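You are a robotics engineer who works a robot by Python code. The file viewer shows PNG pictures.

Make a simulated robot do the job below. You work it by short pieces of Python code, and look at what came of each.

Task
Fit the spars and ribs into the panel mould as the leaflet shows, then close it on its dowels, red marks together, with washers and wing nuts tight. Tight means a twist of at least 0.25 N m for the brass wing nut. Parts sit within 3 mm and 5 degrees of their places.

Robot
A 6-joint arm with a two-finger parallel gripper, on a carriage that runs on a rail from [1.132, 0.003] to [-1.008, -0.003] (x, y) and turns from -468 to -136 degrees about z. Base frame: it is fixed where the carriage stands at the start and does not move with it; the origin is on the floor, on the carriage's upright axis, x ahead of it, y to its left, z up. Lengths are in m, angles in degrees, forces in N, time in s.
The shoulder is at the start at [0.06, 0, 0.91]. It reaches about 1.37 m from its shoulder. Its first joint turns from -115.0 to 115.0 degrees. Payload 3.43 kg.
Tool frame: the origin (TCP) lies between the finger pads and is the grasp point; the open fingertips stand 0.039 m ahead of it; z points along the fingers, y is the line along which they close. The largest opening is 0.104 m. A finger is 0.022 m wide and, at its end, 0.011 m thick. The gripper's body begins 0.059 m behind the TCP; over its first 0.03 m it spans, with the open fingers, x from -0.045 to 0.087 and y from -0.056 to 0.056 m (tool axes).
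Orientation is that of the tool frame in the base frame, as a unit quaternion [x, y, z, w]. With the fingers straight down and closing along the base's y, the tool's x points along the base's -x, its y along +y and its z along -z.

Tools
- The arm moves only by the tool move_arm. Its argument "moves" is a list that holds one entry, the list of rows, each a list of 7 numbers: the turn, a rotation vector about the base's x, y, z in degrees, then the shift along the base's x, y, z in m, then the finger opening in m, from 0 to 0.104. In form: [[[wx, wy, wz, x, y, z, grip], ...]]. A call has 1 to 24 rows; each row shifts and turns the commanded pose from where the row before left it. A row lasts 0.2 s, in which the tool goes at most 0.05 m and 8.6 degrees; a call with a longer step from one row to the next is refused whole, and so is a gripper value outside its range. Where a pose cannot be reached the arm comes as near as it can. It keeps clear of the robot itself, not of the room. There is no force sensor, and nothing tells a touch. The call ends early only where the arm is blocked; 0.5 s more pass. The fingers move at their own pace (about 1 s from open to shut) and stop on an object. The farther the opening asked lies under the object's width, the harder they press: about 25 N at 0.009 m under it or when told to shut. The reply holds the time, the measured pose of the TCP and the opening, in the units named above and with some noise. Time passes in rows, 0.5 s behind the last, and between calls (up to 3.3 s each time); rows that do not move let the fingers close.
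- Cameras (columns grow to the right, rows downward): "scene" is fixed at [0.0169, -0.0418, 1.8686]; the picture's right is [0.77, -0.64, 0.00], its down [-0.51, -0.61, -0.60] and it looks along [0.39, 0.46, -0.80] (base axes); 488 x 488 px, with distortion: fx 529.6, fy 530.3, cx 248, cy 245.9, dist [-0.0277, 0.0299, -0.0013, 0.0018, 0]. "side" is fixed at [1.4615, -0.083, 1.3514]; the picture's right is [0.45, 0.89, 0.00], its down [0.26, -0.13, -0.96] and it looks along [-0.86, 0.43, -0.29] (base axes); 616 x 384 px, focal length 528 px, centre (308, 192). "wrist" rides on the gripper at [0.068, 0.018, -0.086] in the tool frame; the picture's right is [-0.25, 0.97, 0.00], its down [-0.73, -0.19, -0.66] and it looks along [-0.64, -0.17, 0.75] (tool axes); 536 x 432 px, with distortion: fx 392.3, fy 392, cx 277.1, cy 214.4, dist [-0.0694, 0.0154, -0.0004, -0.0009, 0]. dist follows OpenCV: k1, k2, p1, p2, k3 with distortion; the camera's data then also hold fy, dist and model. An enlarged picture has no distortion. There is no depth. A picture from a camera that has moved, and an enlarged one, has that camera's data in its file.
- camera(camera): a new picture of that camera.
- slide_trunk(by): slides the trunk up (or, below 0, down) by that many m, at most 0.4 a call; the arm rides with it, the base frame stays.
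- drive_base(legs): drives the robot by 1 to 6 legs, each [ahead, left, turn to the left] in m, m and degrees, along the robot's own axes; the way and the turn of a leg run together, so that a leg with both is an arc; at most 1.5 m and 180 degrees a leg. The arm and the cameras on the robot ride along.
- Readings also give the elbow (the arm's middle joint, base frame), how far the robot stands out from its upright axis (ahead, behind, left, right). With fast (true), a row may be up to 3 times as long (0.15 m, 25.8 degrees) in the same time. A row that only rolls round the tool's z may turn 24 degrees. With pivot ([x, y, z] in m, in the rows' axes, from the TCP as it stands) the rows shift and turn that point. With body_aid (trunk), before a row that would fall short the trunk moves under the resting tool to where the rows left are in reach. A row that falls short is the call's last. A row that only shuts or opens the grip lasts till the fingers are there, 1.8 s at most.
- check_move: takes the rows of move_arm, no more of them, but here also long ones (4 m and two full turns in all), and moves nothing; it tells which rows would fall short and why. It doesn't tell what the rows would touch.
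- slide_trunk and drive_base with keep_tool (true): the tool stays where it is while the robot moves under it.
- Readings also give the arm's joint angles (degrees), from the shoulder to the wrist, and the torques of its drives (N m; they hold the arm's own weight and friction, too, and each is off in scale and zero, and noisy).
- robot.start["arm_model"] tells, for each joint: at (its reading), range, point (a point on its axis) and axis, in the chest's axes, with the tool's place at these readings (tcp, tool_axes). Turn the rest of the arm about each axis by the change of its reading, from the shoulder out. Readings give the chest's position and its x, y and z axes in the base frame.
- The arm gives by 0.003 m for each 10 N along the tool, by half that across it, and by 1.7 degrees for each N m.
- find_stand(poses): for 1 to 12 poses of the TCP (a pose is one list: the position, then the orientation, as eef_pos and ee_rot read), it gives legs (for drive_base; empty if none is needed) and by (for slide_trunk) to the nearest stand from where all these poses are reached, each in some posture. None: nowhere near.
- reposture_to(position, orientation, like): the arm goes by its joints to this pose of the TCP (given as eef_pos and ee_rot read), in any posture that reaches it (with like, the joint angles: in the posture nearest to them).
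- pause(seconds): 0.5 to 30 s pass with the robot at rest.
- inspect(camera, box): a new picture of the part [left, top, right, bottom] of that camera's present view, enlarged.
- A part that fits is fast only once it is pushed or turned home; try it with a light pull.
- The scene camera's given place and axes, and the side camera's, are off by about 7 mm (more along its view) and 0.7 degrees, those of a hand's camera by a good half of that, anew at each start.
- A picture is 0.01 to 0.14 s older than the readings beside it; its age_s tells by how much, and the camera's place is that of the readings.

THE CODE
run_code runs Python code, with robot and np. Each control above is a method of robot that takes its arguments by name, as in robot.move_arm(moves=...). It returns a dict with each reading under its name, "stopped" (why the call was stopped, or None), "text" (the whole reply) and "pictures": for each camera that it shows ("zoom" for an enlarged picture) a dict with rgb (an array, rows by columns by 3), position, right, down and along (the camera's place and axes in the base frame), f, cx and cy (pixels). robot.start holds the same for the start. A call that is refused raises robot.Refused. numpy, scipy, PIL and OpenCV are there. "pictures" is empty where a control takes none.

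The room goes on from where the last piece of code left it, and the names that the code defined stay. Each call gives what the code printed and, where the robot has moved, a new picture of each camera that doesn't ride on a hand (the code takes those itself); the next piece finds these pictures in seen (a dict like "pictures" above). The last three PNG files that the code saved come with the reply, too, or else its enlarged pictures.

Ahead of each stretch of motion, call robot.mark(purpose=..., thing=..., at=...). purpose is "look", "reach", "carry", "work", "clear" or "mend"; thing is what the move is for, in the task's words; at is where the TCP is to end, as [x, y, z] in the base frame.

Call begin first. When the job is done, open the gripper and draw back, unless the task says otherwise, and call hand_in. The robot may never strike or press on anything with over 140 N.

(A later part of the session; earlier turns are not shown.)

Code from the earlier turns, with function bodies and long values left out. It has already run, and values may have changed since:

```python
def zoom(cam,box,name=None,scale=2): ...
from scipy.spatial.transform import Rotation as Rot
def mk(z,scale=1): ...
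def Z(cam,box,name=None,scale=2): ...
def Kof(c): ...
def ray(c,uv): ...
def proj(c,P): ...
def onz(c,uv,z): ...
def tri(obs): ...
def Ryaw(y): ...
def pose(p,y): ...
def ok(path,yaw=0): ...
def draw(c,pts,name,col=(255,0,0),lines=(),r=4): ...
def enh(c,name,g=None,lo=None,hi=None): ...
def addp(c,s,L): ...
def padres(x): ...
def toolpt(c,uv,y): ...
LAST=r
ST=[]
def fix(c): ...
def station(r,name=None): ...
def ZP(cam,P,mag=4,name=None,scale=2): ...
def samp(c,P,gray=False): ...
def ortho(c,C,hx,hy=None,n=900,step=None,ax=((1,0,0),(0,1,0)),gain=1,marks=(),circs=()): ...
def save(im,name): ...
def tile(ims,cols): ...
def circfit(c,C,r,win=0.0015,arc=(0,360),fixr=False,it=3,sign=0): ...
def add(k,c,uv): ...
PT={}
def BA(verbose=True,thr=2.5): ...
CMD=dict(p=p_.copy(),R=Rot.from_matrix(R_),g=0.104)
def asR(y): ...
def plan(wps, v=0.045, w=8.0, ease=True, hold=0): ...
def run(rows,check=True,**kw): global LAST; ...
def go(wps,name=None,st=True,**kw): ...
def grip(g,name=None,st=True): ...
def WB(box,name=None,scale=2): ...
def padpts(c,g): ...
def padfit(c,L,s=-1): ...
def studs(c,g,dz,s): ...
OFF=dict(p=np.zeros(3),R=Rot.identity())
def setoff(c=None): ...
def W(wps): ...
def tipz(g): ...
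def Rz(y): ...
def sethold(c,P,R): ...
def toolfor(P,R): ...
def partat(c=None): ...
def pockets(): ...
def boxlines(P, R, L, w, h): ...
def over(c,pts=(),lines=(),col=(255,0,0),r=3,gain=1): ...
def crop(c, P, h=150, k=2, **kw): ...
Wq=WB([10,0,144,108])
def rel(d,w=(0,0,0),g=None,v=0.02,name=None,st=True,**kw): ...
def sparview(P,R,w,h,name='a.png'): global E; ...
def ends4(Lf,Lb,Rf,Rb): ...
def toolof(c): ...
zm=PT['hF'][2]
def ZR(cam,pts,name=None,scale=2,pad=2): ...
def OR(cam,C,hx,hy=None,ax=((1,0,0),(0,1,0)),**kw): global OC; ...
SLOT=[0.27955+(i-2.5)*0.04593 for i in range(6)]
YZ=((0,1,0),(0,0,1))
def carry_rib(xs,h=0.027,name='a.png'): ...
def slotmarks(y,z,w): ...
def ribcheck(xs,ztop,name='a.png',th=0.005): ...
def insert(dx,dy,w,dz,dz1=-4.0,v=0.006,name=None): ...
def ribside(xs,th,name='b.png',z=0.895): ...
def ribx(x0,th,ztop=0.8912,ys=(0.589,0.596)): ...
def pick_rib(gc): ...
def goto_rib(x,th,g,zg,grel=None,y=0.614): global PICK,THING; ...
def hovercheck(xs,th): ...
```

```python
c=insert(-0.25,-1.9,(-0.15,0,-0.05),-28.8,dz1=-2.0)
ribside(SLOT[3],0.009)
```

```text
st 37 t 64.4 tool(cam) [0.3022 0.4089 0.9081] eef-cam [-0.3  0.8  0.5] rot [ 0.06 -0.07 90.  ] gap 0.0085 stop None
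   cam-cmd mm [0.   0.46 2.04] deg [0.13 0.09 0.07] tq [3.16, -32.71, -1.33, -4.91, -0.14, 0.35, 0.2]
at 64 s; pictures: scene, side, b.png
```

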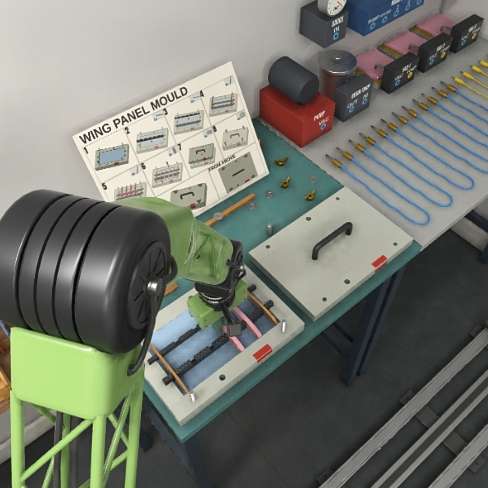

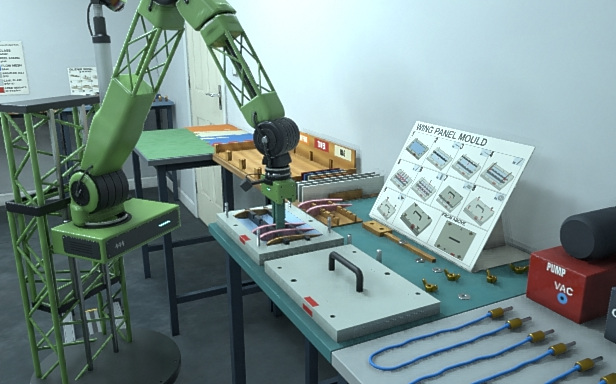

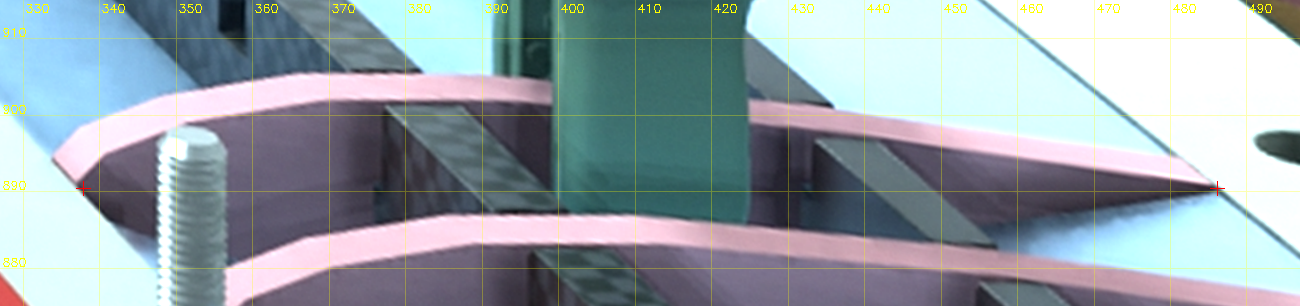

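```python
OFF['p']=np.array([0.0002,0.0004,0.0012]); OFF['R']=Rot.from_rotvec([-0.1,0.05,0],degrees=True)
goto_rib(0.1950,0.009,0.018,0.900)
ribside(SLOT[3],0.009)
```

```text
st 38 t 67.6 tool(cam) [0.1965 0.6131 0.9253] eef-cam [-0.1  0.5  0.1] rot [ 0.01 -0.01 89.97] gap 0.0179 stop None
   cam-cmd mm [ 1.67 -0.54  1.51] deg [-0.08  0.05 -0.03] tq [2.38, -46.0, -1.86, -8.51, 0.11, -0.06, 0.53]
rib (np.float64(0.1948999999999993), 0.0089, (np.float32(27.039963), np.float32(-64.51256))) tool [0.1965 0.6131 0.9253]
dx -1.5693109440173825
at 68 s; pictures: scene, side, a.png, b.png
```

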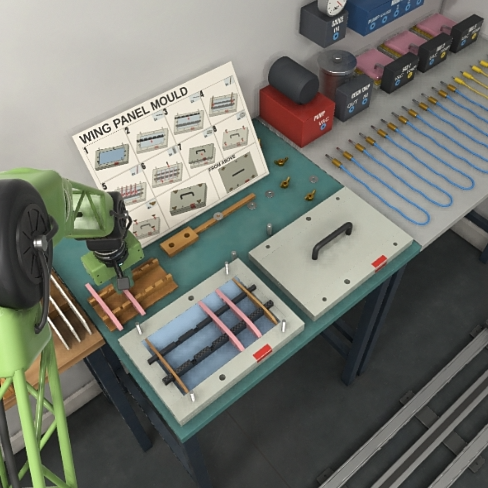

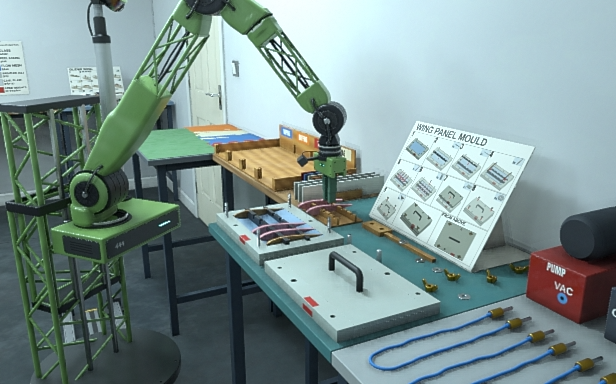

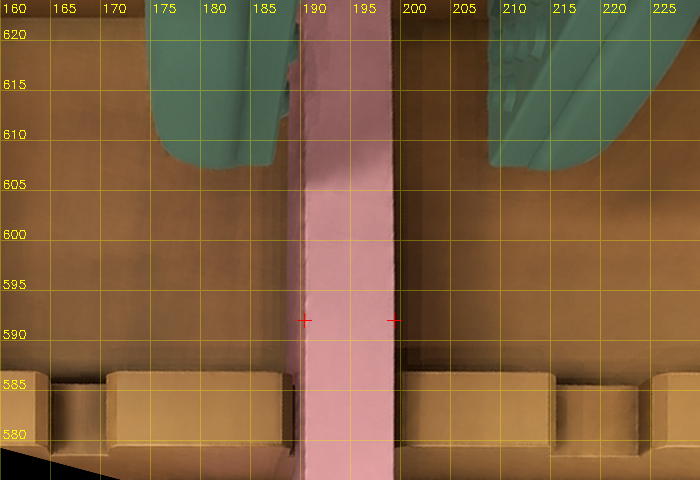

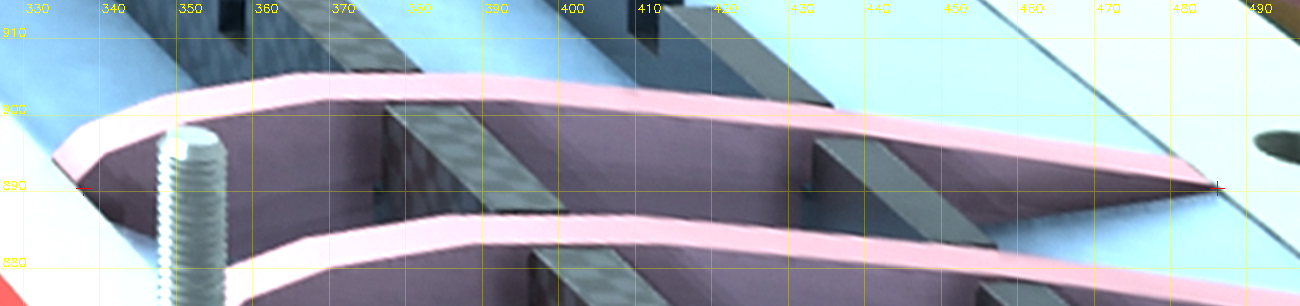

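```python
PICK['dx']*=0.8
pick_rib(0.003)
c=carry_rib(SLOT[2],name=None)
hovercheck(SLOT[2],0.009)
```

```text
st 39 t 68.8 tool(cam) [0.1943 0.6136 0.9003] eef-cam [0.1 0.4 0.3] rot [-0.03  0.01 90.05] gap 0.0179 stop None
   cam-cmd mm [ 0.74 -0.01  1.79] deg [-0.13  0.04  0.05] tq [2.08, -46.9, -0.1, -6.51, -0.02, -0.02, 0.44]
rib (np.float64(0.19409999999999938), 0.0089, (np.float32(28.95958), np.float32(-64.7993))) dx -0.18498843706818424
st 40 t 69.6 tool(cam) [0.1942 0.6136 0.9004] eef-cam [0.1 0.4 0.3] rot [-0.03  0.   90.05] gap 0.0089 stop None
   cam-cmd mm [ 0.64 -0.01  1.9 ] deg [-0.12  0.03  0.05] tq [2.08, -45.87, -0.67, -7.82, -0.07, 0.04, 0.21]
held at [-1.92  0.01 19.89] [  0.03  -0.   -90.05]
   OFF [ 0.64 -0.01  1.9 ] [-0.12  0.03  0.05]
st 41 t 72.9 tool(cam) [0.2583 0.4098 0.9364] eef-cam [-0.6  1.   0.3] rot [-0.05 -0.08 90.09] gap 0.0093 stop None
   cam-cmd mm [ 2.32 -0.32  1.01] deg [-0.08 -0.03  0.11] tq [4.46, -35.53, -0.87, -9.13, -0.1, 0.03, 0.15]
part [0.2583 0.4117 0.9165] [ 0.0463 -0.0614  0.0359] part minus slot [ 1.69 -0.29 26.11]
at 73 s; pictures: scene, side, a.png
```

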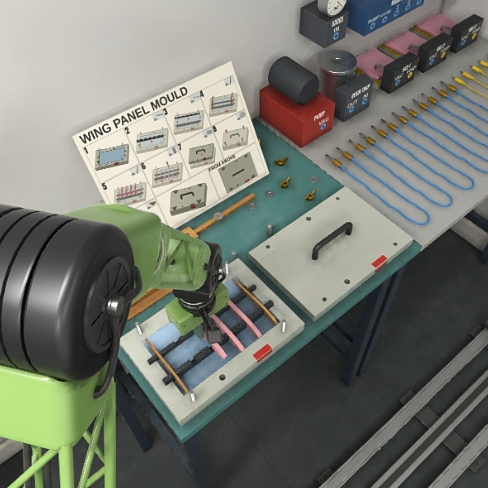

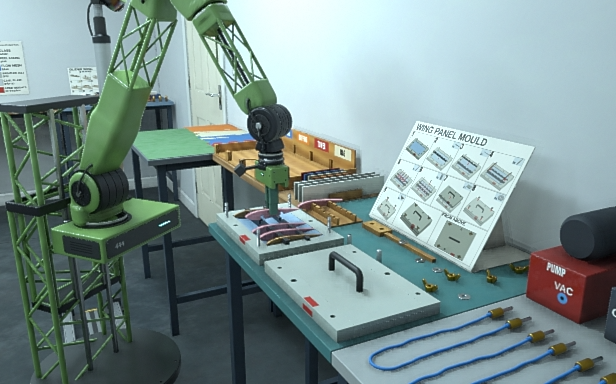

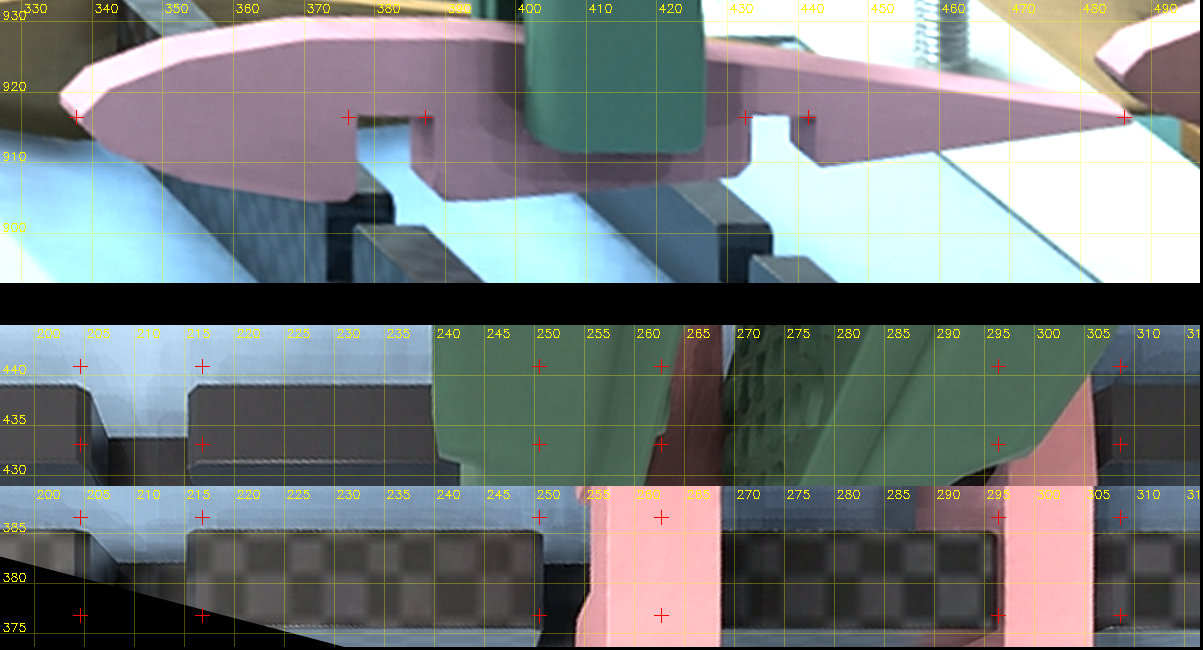

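```python
c=insert(-2.0,-0.3,(0,0,0),-28.0,dz1=-1.5)
ribside(SLOT[2],0.009)
```

```text
st 42 t 74.5 tool(cam) [0.2544 0.4092 0.91  ] eef-cam [-0.1  0.8 -0.1] rot [-0.05 -0.1  90.11] gap 0.0086 stop None
   cam-cmd mm [ 0.46 -0.61  2.67] deg [-0.07 -0.05  0.13] tq [2.59, -35.61, -0.44, -5.79, -0.16, 0.69, 0.47]
at 75 s; pictures: scene, side, b.png
```

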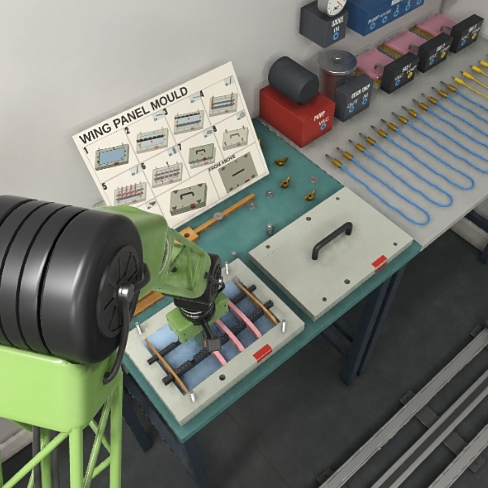

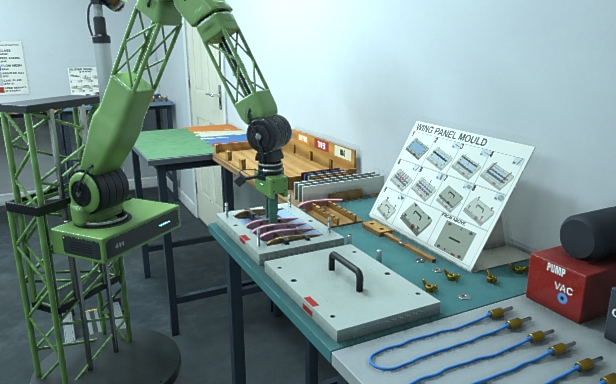

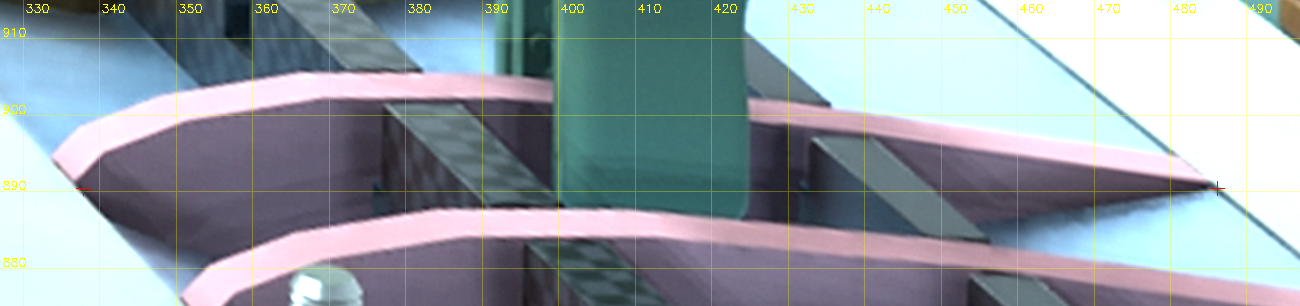

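```python
OFF['p']=np.array([0.0007,0.0,0.0014]); OFF['R']=Rot.from_rotvec([-0.1,0.0,0],degrees=True)
def chk(wps,g=0.02):
    rows=[];p=CMD['p'];R=CMD['R']
    for w in W(wps):
        rows.append([float(a) for a in list((w[1]*R.inv()).as_rotvec(degrees=True))+list(w[0]-p)]+[g]); p=w[0];R=w[1]
    return robot.check_move(moves=[rows])['text']
t=chk([((0.25,0.41,0.97),90),((0.1392,0.612,0.97),90),((0.1372,0.613,0.9),90)]); print(t)
if 'every row' in t:
    goto_rib(0.1392,0.009,0.018,0.900,y=0.612); print(LAST['joint angles'])
```

```text
every row is in reach
st 43 t 77.5 tool(cam) [0.1391 0.6121 0.926 ] eef-cam [-0.4  0.2  0.9] rot [-0.07 -0.06 90.08] gap 0.0179 stop None
   cam-cmd mm [0.56 0.05 2.41] deg [-0.11 -0.08  0.08] tq [3.56, -43.07, -0.26, -5.5, 0.09, -0.11, 0.13]
rib (np.float64(0.13857499999999934), 0.00895, (np.float32(26.71437), np.float32(-63.431168))) tool [0.1391 0.6121 0.926 ]
dx -0.5370725496139928
[-18.2, 29.5, 0.0, 115.0, -0.1, 35.4, -32.9]
at 78 s; pictures: scene, side, a.png
```

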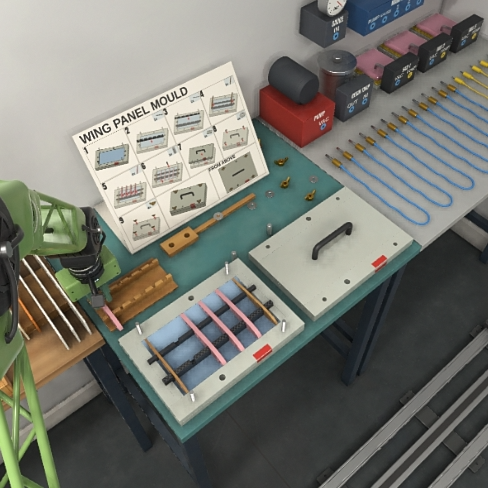

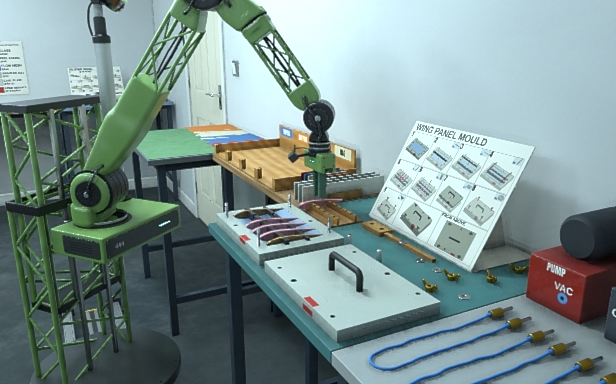

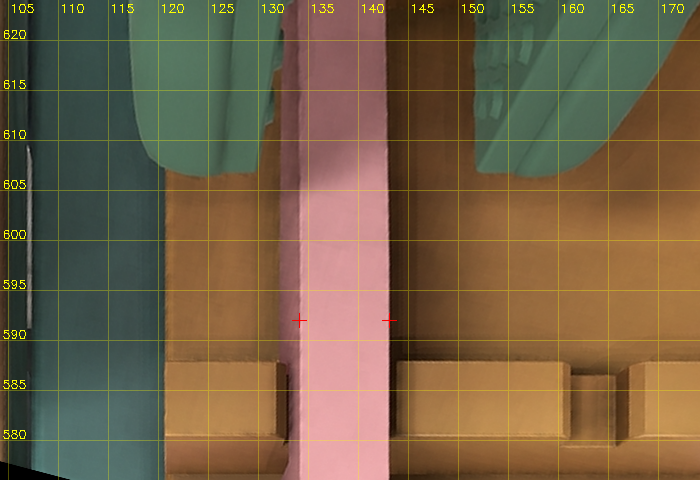

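```python
pick_rib(0.003)
c=carry_rib(SLOT[1]-0.001,name=None)
hovercheck(SLOT[1],0.009)
```

```text
st 44 t 78.9 tool(cam) [0.1383 0.6104 0.8997] eef-cam [-0.3  0.3 -0. ] rot [-0.11 -0.05 90.09] gap 0.0179 stop None
   cam-cmd mm [ 0.36 -1.62  2.15] deg [-0.14 -0.11  0.09] tq [3.38, -42.96, -0.78, -7.72, -0.05, -0.03, 0.55]
rib (np.float64(0.13839999999999936), 0.0089, (np.float32(30.02153), np.float32(-70.525406))) dx 0.05115419293913459
st 45 t 80.0 tool(cam) [0.1379 0.6109 0.8997] eef-cam [-0.4  0.3 -0. ] rot [-0.14 -0.06 90.09] gap 0.0089 stop None
   cam-cmd mm [-0.07 -1.12  2.15] deg [-0.15 -0.13  0.09] tq [1.32, -43.43, -1.31, -8.03, 0.03, 0.24, 0.09]
held at [-4.64  0.04 19.24] [  0.14   0.06 -90.09]
   OFF [-0.07 -1.12  2.15] [-0.15 -0.13  0.09]
st 46 t 82.6 tool(cam) [0.2105 0.4076 0.9341] eef-cam [-0.2  1.1  0.4] rot [-0.   -0.03 90.14] gap 0.0089 stop None
   cam-cmd mm [ 0.76 -0.86 -0.41] deg [-0.08 -0.02  0.16] tq [2.52, -34.6, -1.05, -7.2, 0.09, 0.15, 0.13]
part [0.2104 0.4123 0.9148] [0.0638 0.1103 0.0542] part minus slot [-0.22  0.28 24.45]
at 83 s; pictures: scene, side, a.png
```

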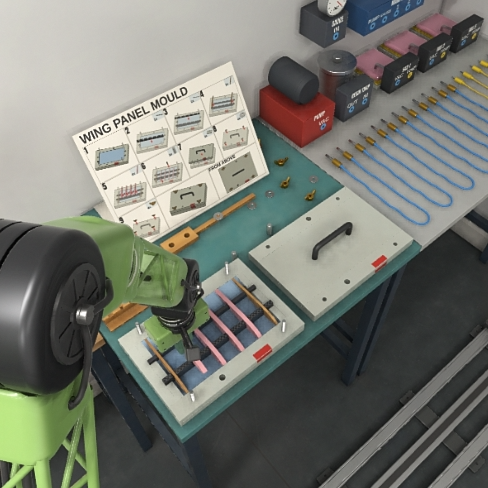

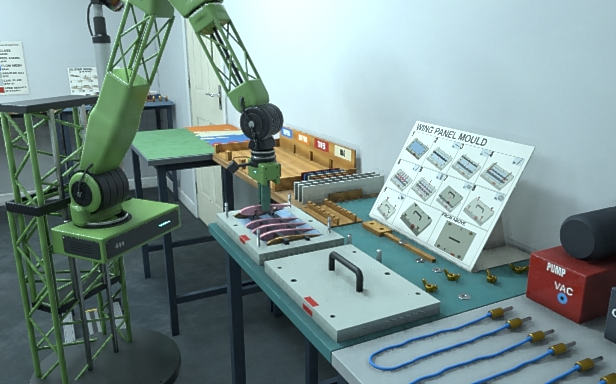

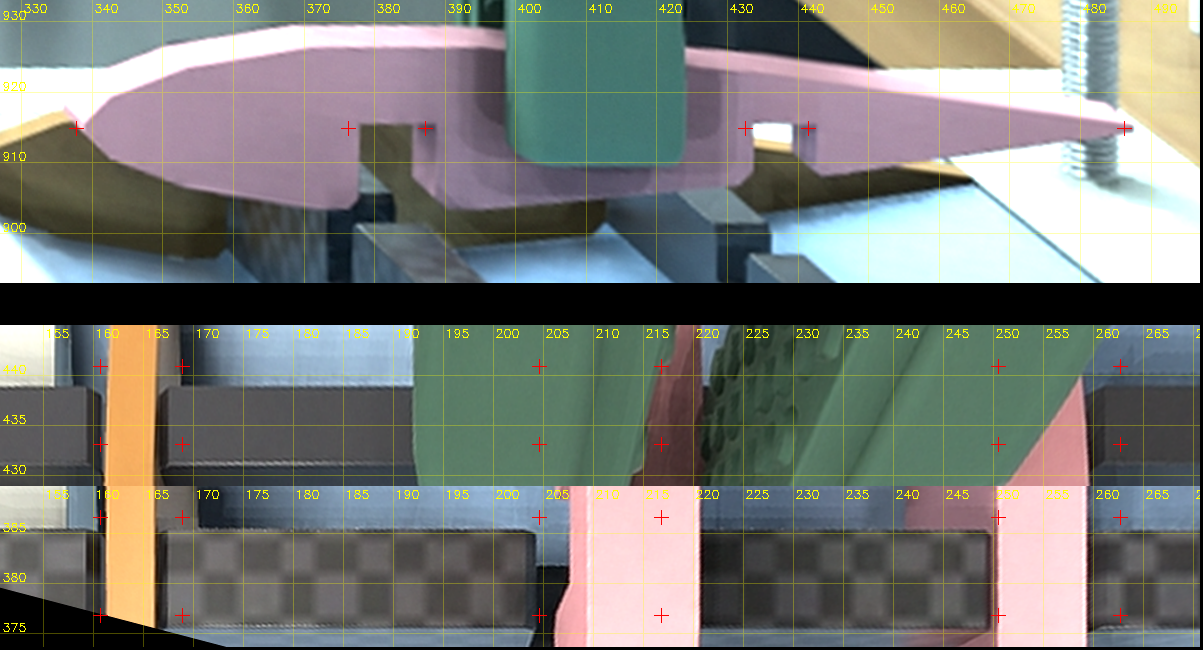

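```python
c=insert(-1.1,-1.2,(0,0,-0.05),-26.2,dz1=-0.8)
ribside(SLOT[1]-0.001,0.009)
```

```text
st 47 t 83.9 tool(cam) [0.2096 0.4059 0.9097] eef-cam [0.8 0.5 0.3] rot [-0.11 -0.16 90.14] gap 0.0089 stop None
   cam-cmd mm [ 1.02 -1.4   1.48] deg [-0.07 -0.17  0.21] tq [2.88, -33.61, -1.09, -4.53, -0.16, 0.16, 0.52]
at 84 s; pictures: scene, side, b.png
```

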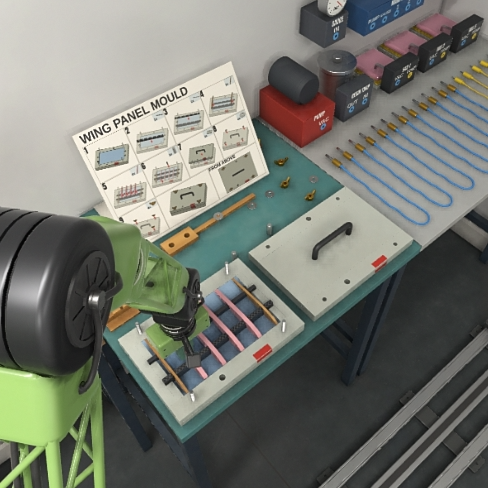

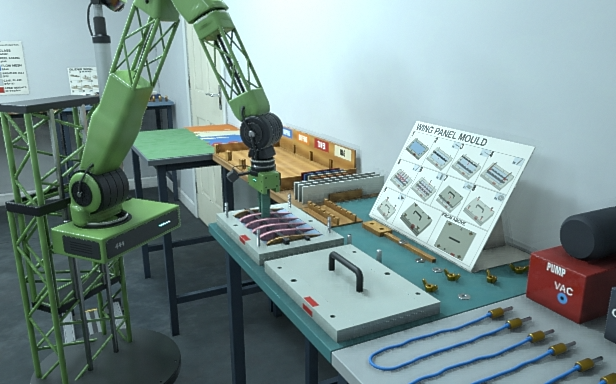

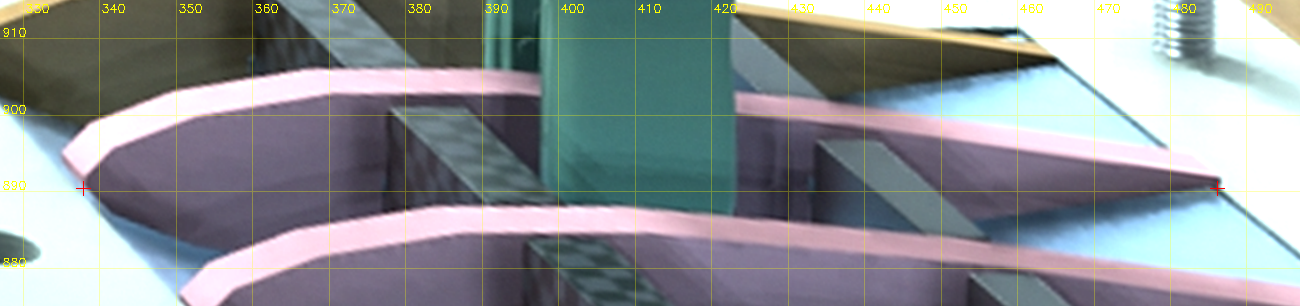

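```python
c=rel((0,-0.7,-1.6))
ribside(SLOT[1]-0.001,0.009)
```

```text
st 48 t 84.4 tool(cam) [0.2089 0.4067 0.9096] eef-cam [-0.5  0.   0.6] rot [ 0.16 -0.46 90.08] gap 0.0089 stop None
   cam-cmd mm [0.28 0.06 2.94] deg [ 0.29 -0.19  0.15] tq [3.12, -30.72, -0.55, -5.35, 0.3, 0.36, 0.47]
at 84 s; pictures: scene, side, b.png
```

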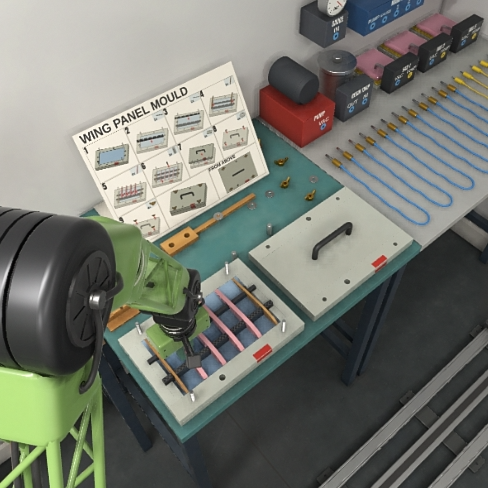

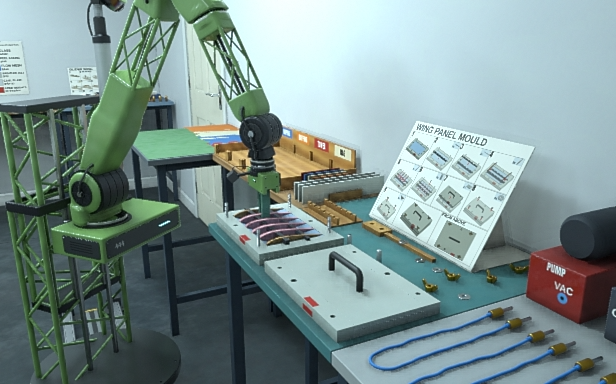

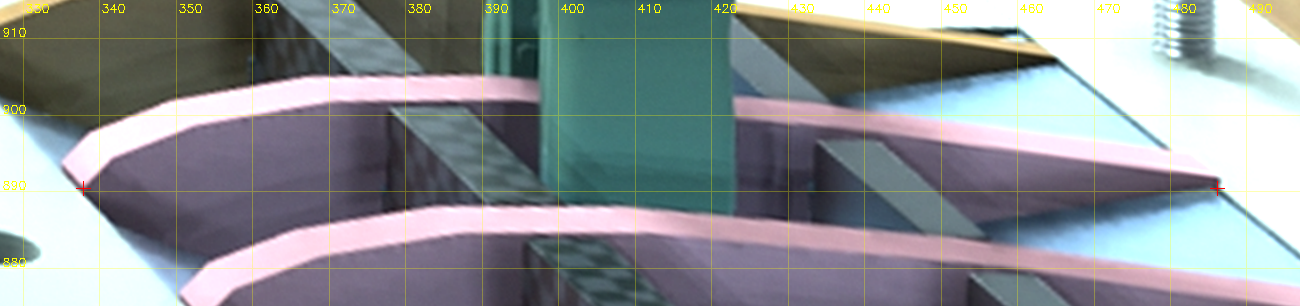

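```python
p=CMD['p']
c=go([(p+np.array([0,-1.0,2.2])/1000,CMD['R'],None,0.002),(p+np.array([0,-1.2,0.2])/1000,CMD['R'],None,0.002)],ease=False)
ribside(SLOT[1]-0.001,0.009)
```

```text
st 49 t 85.1 tool(cam) [0.2091 0.4061 0.9093] eef-cam [-0.8  0.1  0.8] rot [-0.16 -0.32 90.06] gap 0.0089 stop None
   cam-cmd mm [0.47 0.74 2.39] deg [ 0.   -0.3   0.13] tq [4.31, -32.24, 0.37, -1.06, -0.15, 1.19, 0.2]
at 85 s; pictures: scene, side, b.png
```

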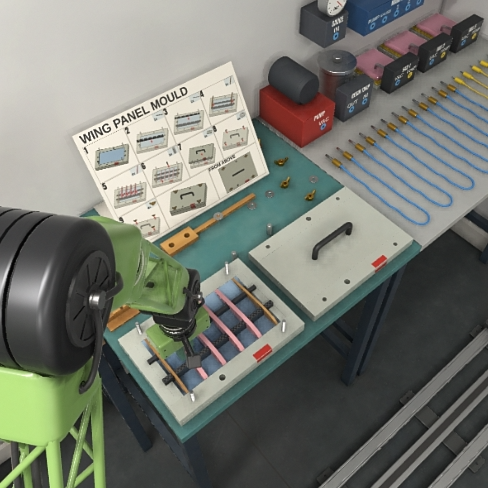

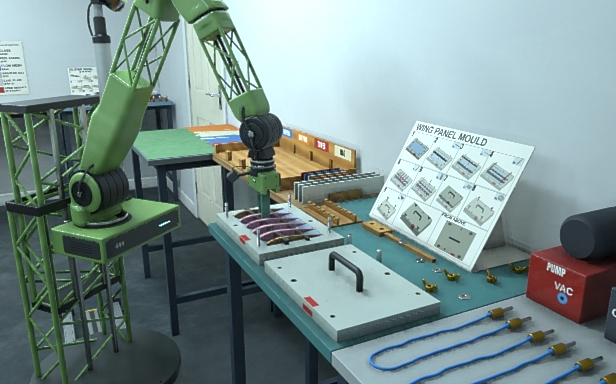

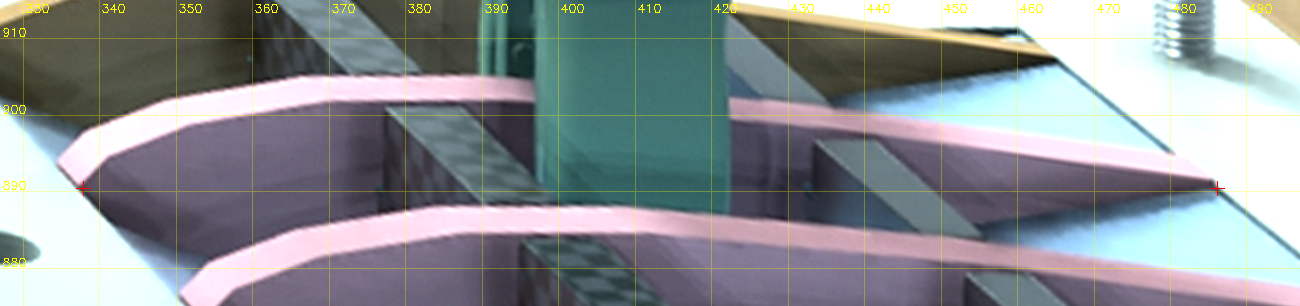

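```python
def tails(name='a.png',dx=-0.0011):
    ims=[]
    for i,x in enumerate(SLOT):
        th=0.005 if i in(0,5) else 0.009
        ims.append(OR('side',(x+dx+th/2,0.481,zm+0.001),0.009,0.005,ax=YZ,n=400,step=0.002,gain=1.2,marks=[(x+dx+th/2,0.4866,zm)]))
    for i,x in enumerate(SLOT):
        ims.append(OR('scene',(x+dx,0.484,zm),0.009,0.005,n=400,gain=1.1))
    for i,x in enumerate(SLOT):
        ims.append(OR('scene',(x+dx,0.340,zm),0.009,0.005,n=400,gain=1.1))
    save(tile(ims,3),name)
tails()
```

```text
at 85 s; pictures: a.png
```

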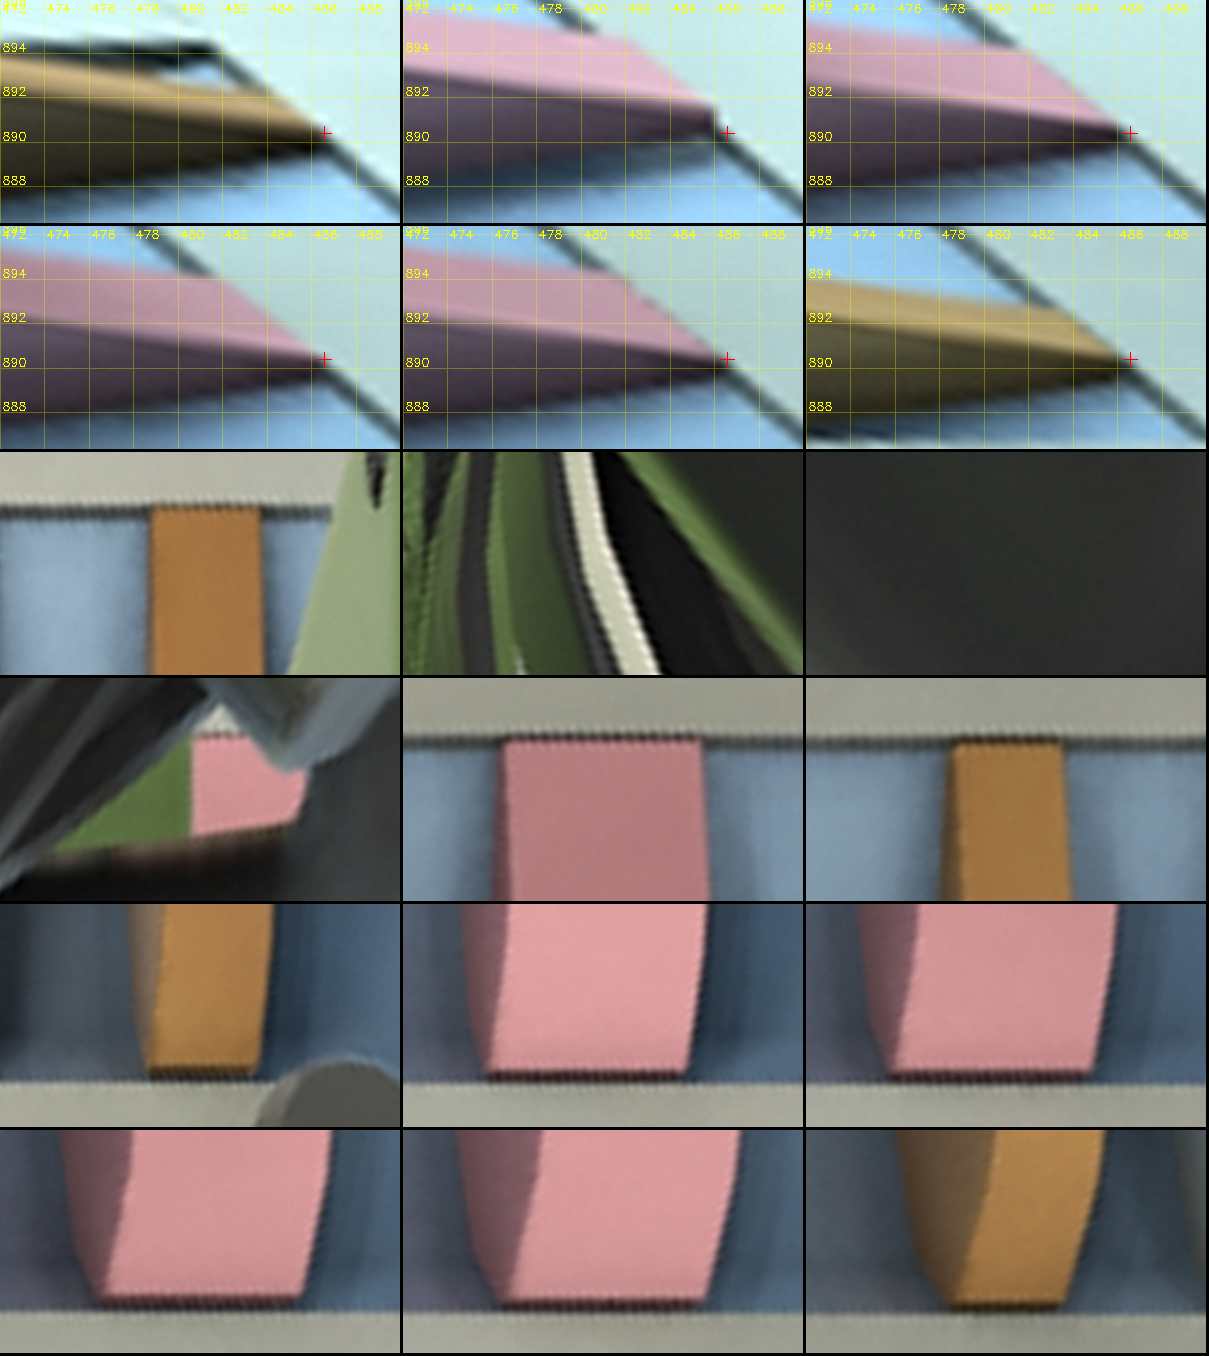

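```python
OFF['p']=np.array([0.0007,0.0,0.0014]); OFF['R']=Rot.from_rotvec([-0.1,0.0,0],degrees=True)
p0=fix(ST[-1]['full'])['tp']
robot.mark(purpose='clear',thing='pink rib',at=[float(p0[0]),float(p0[1]),0.965])
grip(0.018,st=False)
q=PT['dw1'].copy(); THING='dowel'
robot.mark(purpose='reach',thing='dowel',at=[float(q[0]),float(q[1]),0.906])
c=go(W([((p0[0],p0[1],0.945),90,None,0.025),((p0[0]+0.015,p0[1]+0.008,0.975),90,0.024),((q[0]-0.012,q[1]-0.006,0.975),90,None),((q[0],q[1],0.96),90,None,0.03),((q[0],q[1],0.932),90,None,0.018)]),'b.png')
tails()
save(ortho(Wq,PT['hF'],0.01,n=500,step=0.002,gain=1.6),'c.png'); print(fix(Wq)['p'])
```

```text
st 50 t 88.4 tool(cam) [0.4378 0.5363 0.932 ] eef-cam [0.5 1.1 0.5] rot [ 0.46 -0.15 90.07] gap 0.0243 stop None
   cam-cmd mm [0.28 0.08 1.4 ] deg [0.29 0.2  0.07] tq [2.62, -53.78, -1.6, -9.64, 0.17, 0.24, 0.59]
[0.2189 0.4    1.0284]
at 88 s; pictures: scene, side, b.png, a.png, c.png
```

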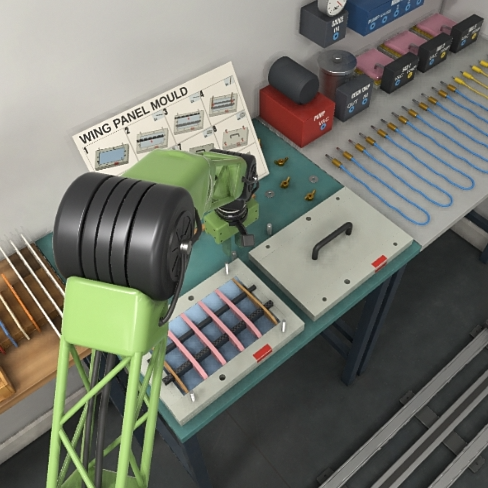

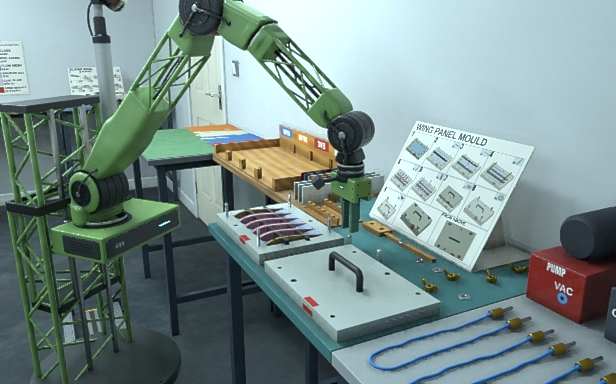

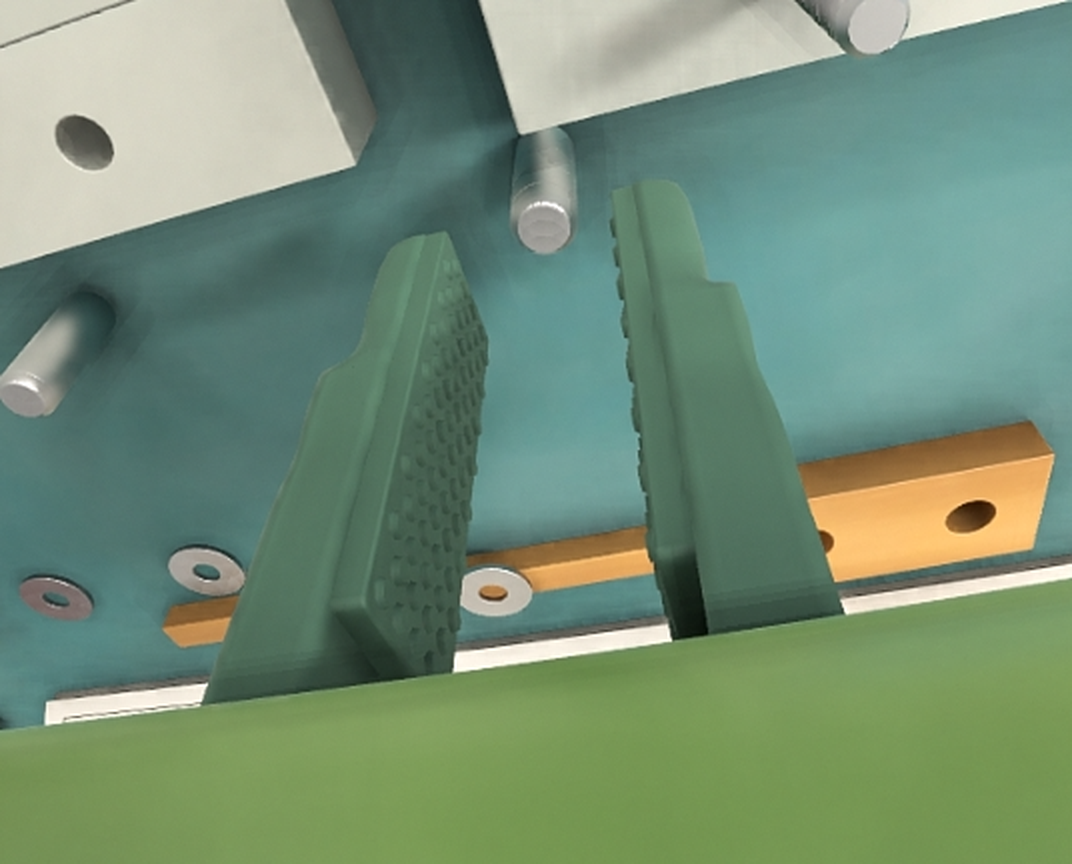

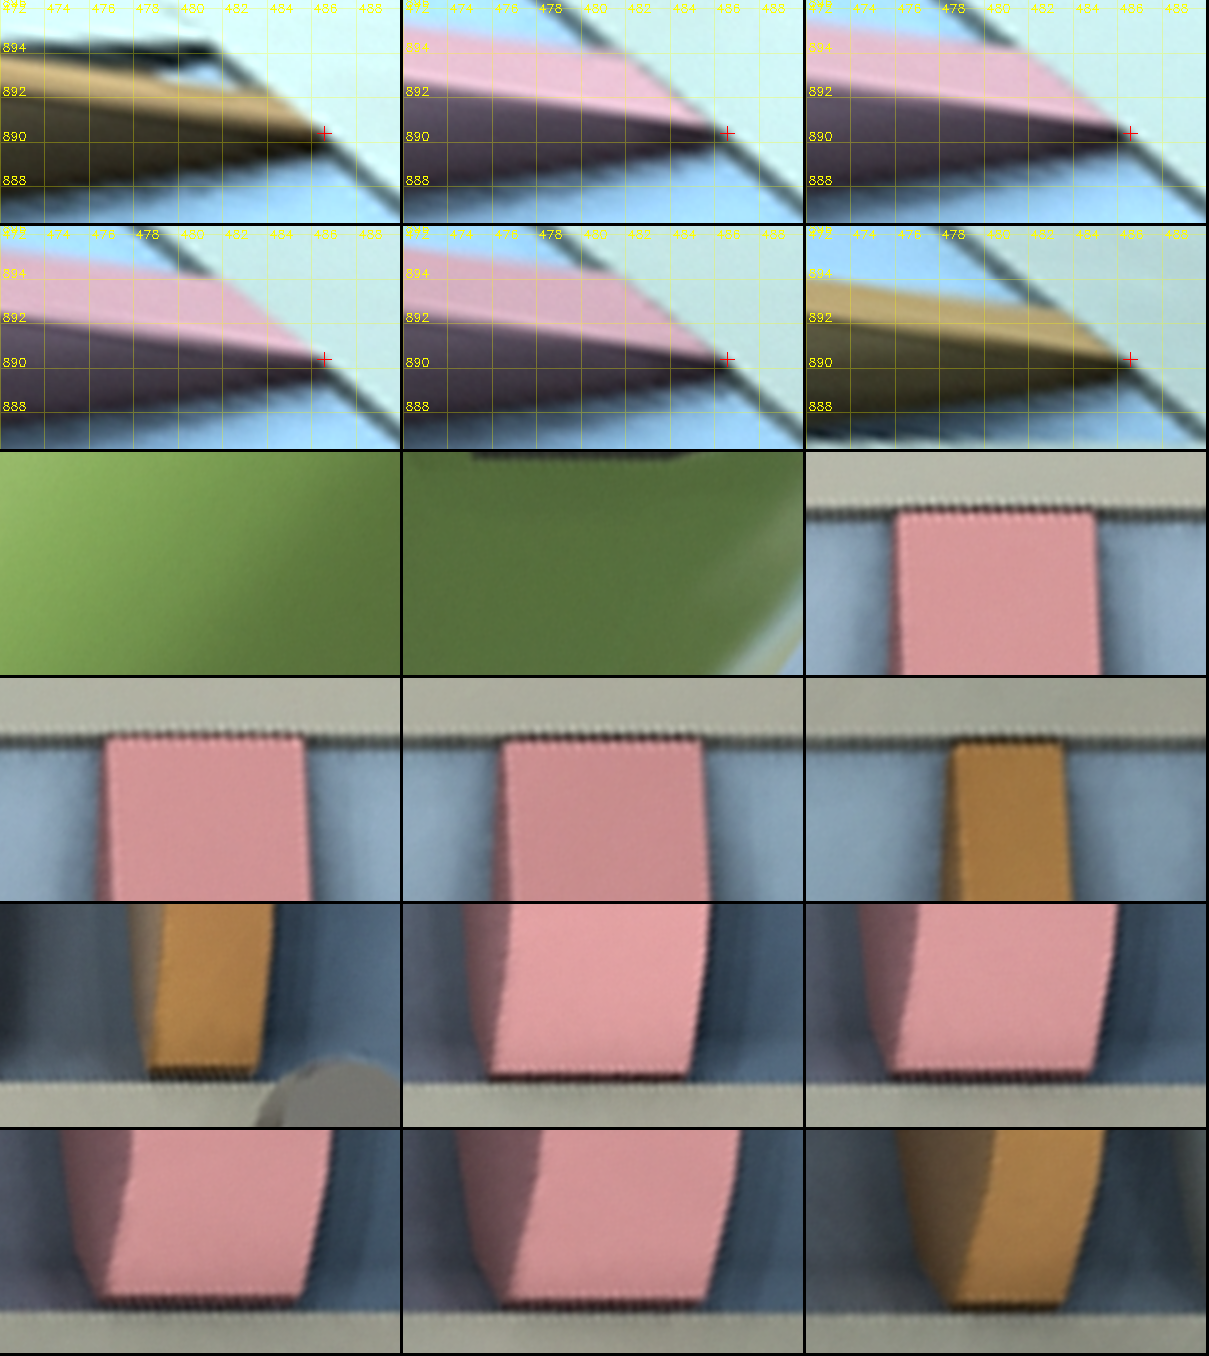

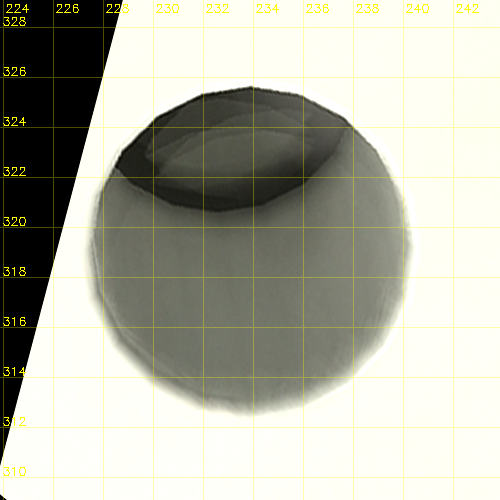

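```python
def obs_circ(k,r,rin=None,arc=(0,360),win=0.002,addit=True,cam='wrist'):
    P=PT[k]; c=ZR(cam,[P+np.array([a,b,0])*(r+0.004) for a in(-1,1) for b in(-1,1)],pad=8)
    C=P
    if rin: C,r_,e=circfit(c,C,rin,win=win); win=0.001
    C,r_,e=circfit(c,C,r,arc=arc,win=win); print(k,((C-P)*1000).round(2),round(r_*1000,2),round(e,3))
    if addit: add(k,c,proj(c,C))
    return c,C,r_
c1,C1,r1=obs_circ('lhBL',0.005); c2,C2,r2=obs_circ('w3',0.012,0.0045,arc=(20,160)); c3,C3,r3=obs_circ('w1',0.012,0.0045,arc=(60,170)); c4,C4,r4=obs_circ('dw1',0.0043,win=0.0012); c5,C5,r5=obs_circ('sBR',0.003,win=0.0012,addit=False); c6,C6,r6=obs_circ('dw2',0.0043,win=0.0012,addit=False)
save(tile([ortho(c_,C_,r_+0.004,n=380,circs=[(C_,r_)]) for c_,C_,r_ in((c1,C1,r1),(c2,C2,r2),(c3,C3,r3),(c4,C4,r4),(c5,C5,r5),(c6,C6,r6))],3),'a.png')
Wc2=WB([160,20,294,128],'b.png'); print(proj(Wc2,PT['mBR']),proj(Wc2,PT['lBL']))
```

```text
lhBL [-0.88 -0.4   0.  ] 4.94 0.038
w3 [-0.39 -0.19  0.  ] 11.95 0.024
w1 [-0.52 -0.08  0.  ] 11.95 0.021
dw1 [-0.7  -0.62  0.  ] 4.47 0.016
sBR [-0.69 -1.28  0.  ] 3.82 0.051
dw2 [-0.98 -0.61  0.  ] 4.47 0.018
[780.9308 402.3916] [146.1162 522.3272]
at 88 s; pictures: a.png, b.png
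```

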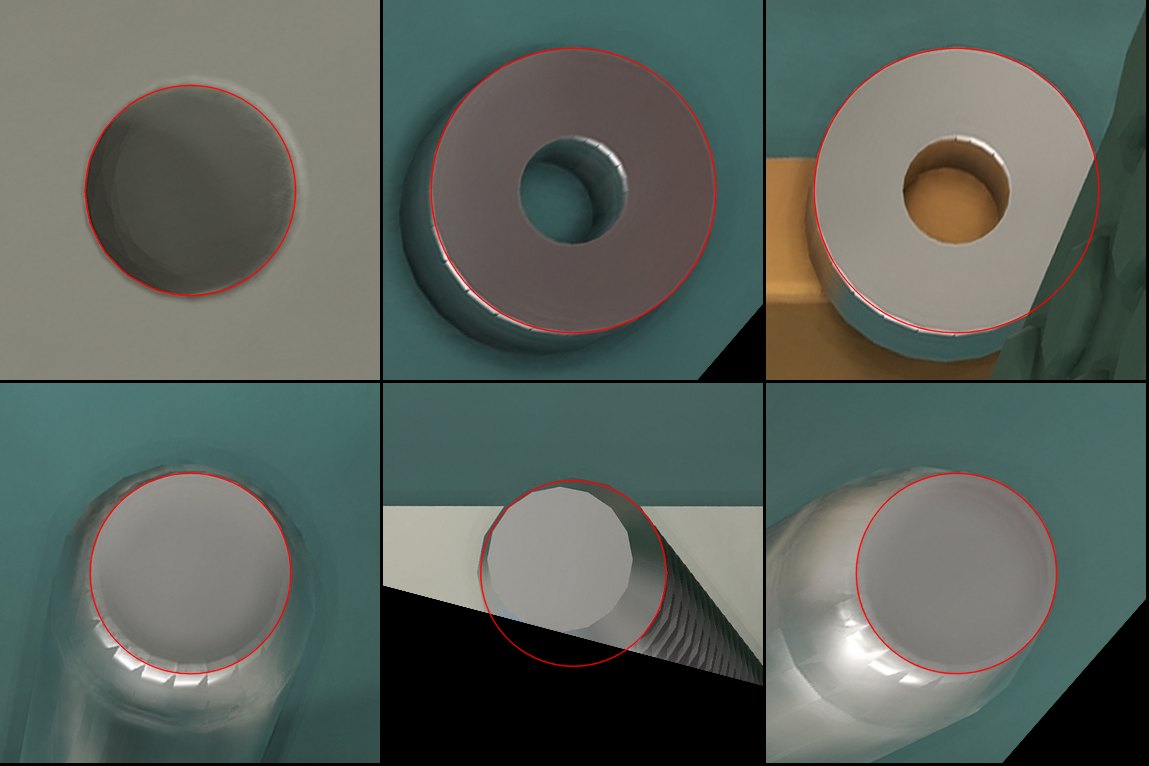

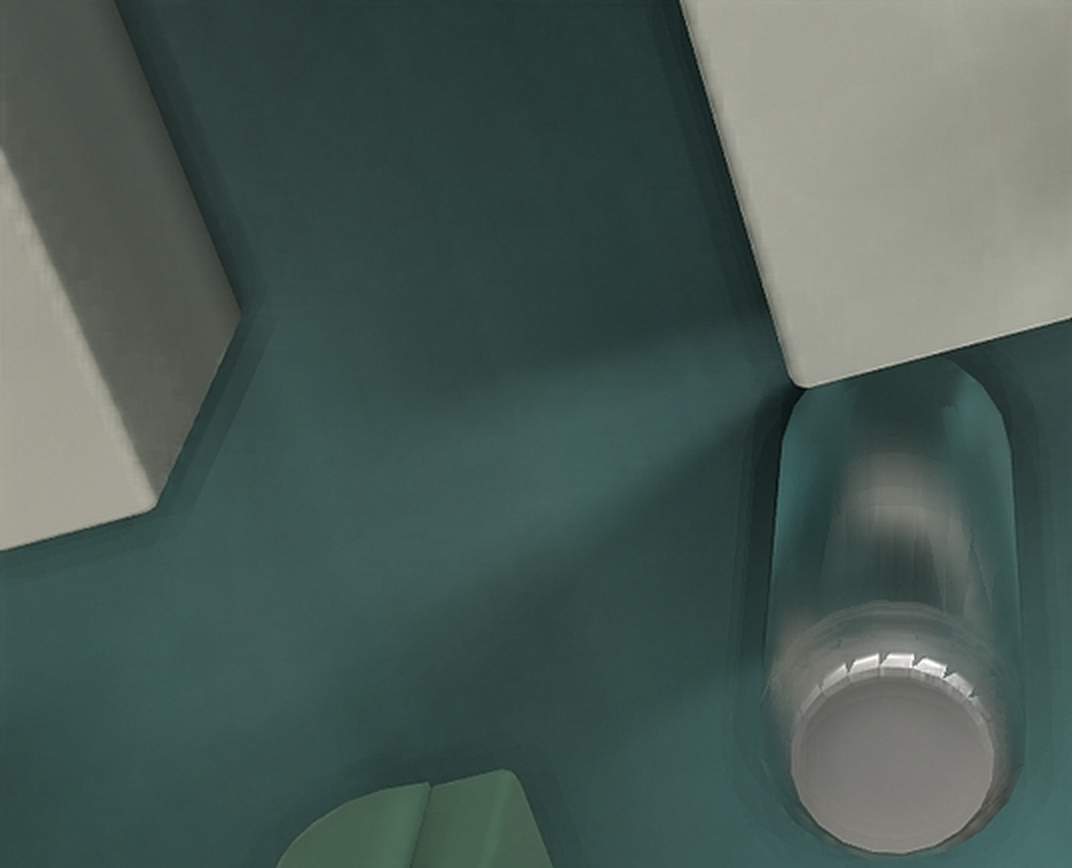

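```python
add('dw2',c6,proj(c6,C6)); add('sBR',c5,proj(c5,C5+np.array([-0.000535,0.00062,0]))); add('mBR',Wc2,(795,390)); add('lBL',Wc2,(157,508))
BA()
c=fix(ST[-1]['full']); print(c['tp'],PT['dw1'],PT['dw2'],PT['hF'],PT['hB'])
def tilt(c=None):
    c=fix(c or ST[-1]['full']); z=-c['tR'][:,2]; w=np.cross(z,[0,0,1]); return np.degrees(w)   # turn that makes the tool vertical
def yawof(c=None):
    c=fix(c or ST[-1]['full']); x=-c['tR'][:,0]; return np.degrees(np.arctan2(x[1],x[0]))
print(tilt(),yawof())
d=(np.array([PT['dw1'][0],PT['dw1'][1],0.902])-c['tp'])*1000; print(d)
c=rel(d,tilt()*0.7,v=0.012,name='a.png')
c4,C4,r4=obs_circ('dw1',0.0045,win=0.002,addit=False); c=fix(c); print('dowel in tool',c['tR'].T@(C4-c['tp'])*1000)
```

```text
rms 0.63 mount [-0.071  0.001 -0.048] [ 0.061   0.0177 -0.086 ]
scene [0.43 0.77 0.13] [ 2.5  1.9 -0.1]
side [-0.13  0.56 -0.14] [-0.1 -5.8 -0.5]
 st 0 [ 0.028 -0.013  0.001] [-0.23 -0.14  0.38]
 st 1 [ 0.001 -0.025  0.002] [ 0.15 -0.81 -0.8 ]
 st 2 [ 0.012 -0.006 -0.028] [-0.26 -0.12  0.19]
 st 5 [-0.014 -0.016  0.067] [ 0.67 -0.41  0.32]
 st 6 [-0.002 -0.005  0.011] [-0.68  0.54  0.4 ]
 st 12 [ 0.034  0.038 -0.017] [-0.15  0.44 -0.77]
 st 15 [ 0.024 -0.017 -0.006] [0.12 0.22 0.16]
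 st 50 [-0.058  0.009  0.021] [0.35 0.31 0.12]
outl [('leafR', 'side', None, [-2.8, 1.1]), ('stB', 'scene', None, [-0.4, -2.5])]
[0.4382 0.5366 0.9321] [0.4381 0.5359 0.895 ] [0.553  0.5446 0.8951] [0.2337 0.3188 0.8903] [0.2937 0.504  0.8903]
[-0.3287 -0.2053  0.    ] 90.09524588006154
[ -0.0204  -0.6883 -30.1172]
st 51 t 89.5 tool(cam) [0.4381 0.537  0.903 ] eef-cam [-1.6 -0.4  0.8] rot [-0.17 -0.14 90.05] gap 0.0243 stop None
   cam-cmd mm [0.61 1.51 2.49] deg [ 0.11 -0.06  0.05] tq [2.09, -55.16, -0.91, -12.07, -0.14, 0.17, 0.53]
dw1 [0.93 0.14 0.  ] 4.49 0.009
dowel in tool [ 0.9818 -0.9221  7.9386]
at 90 s; pictures: scene, side, a.png
```

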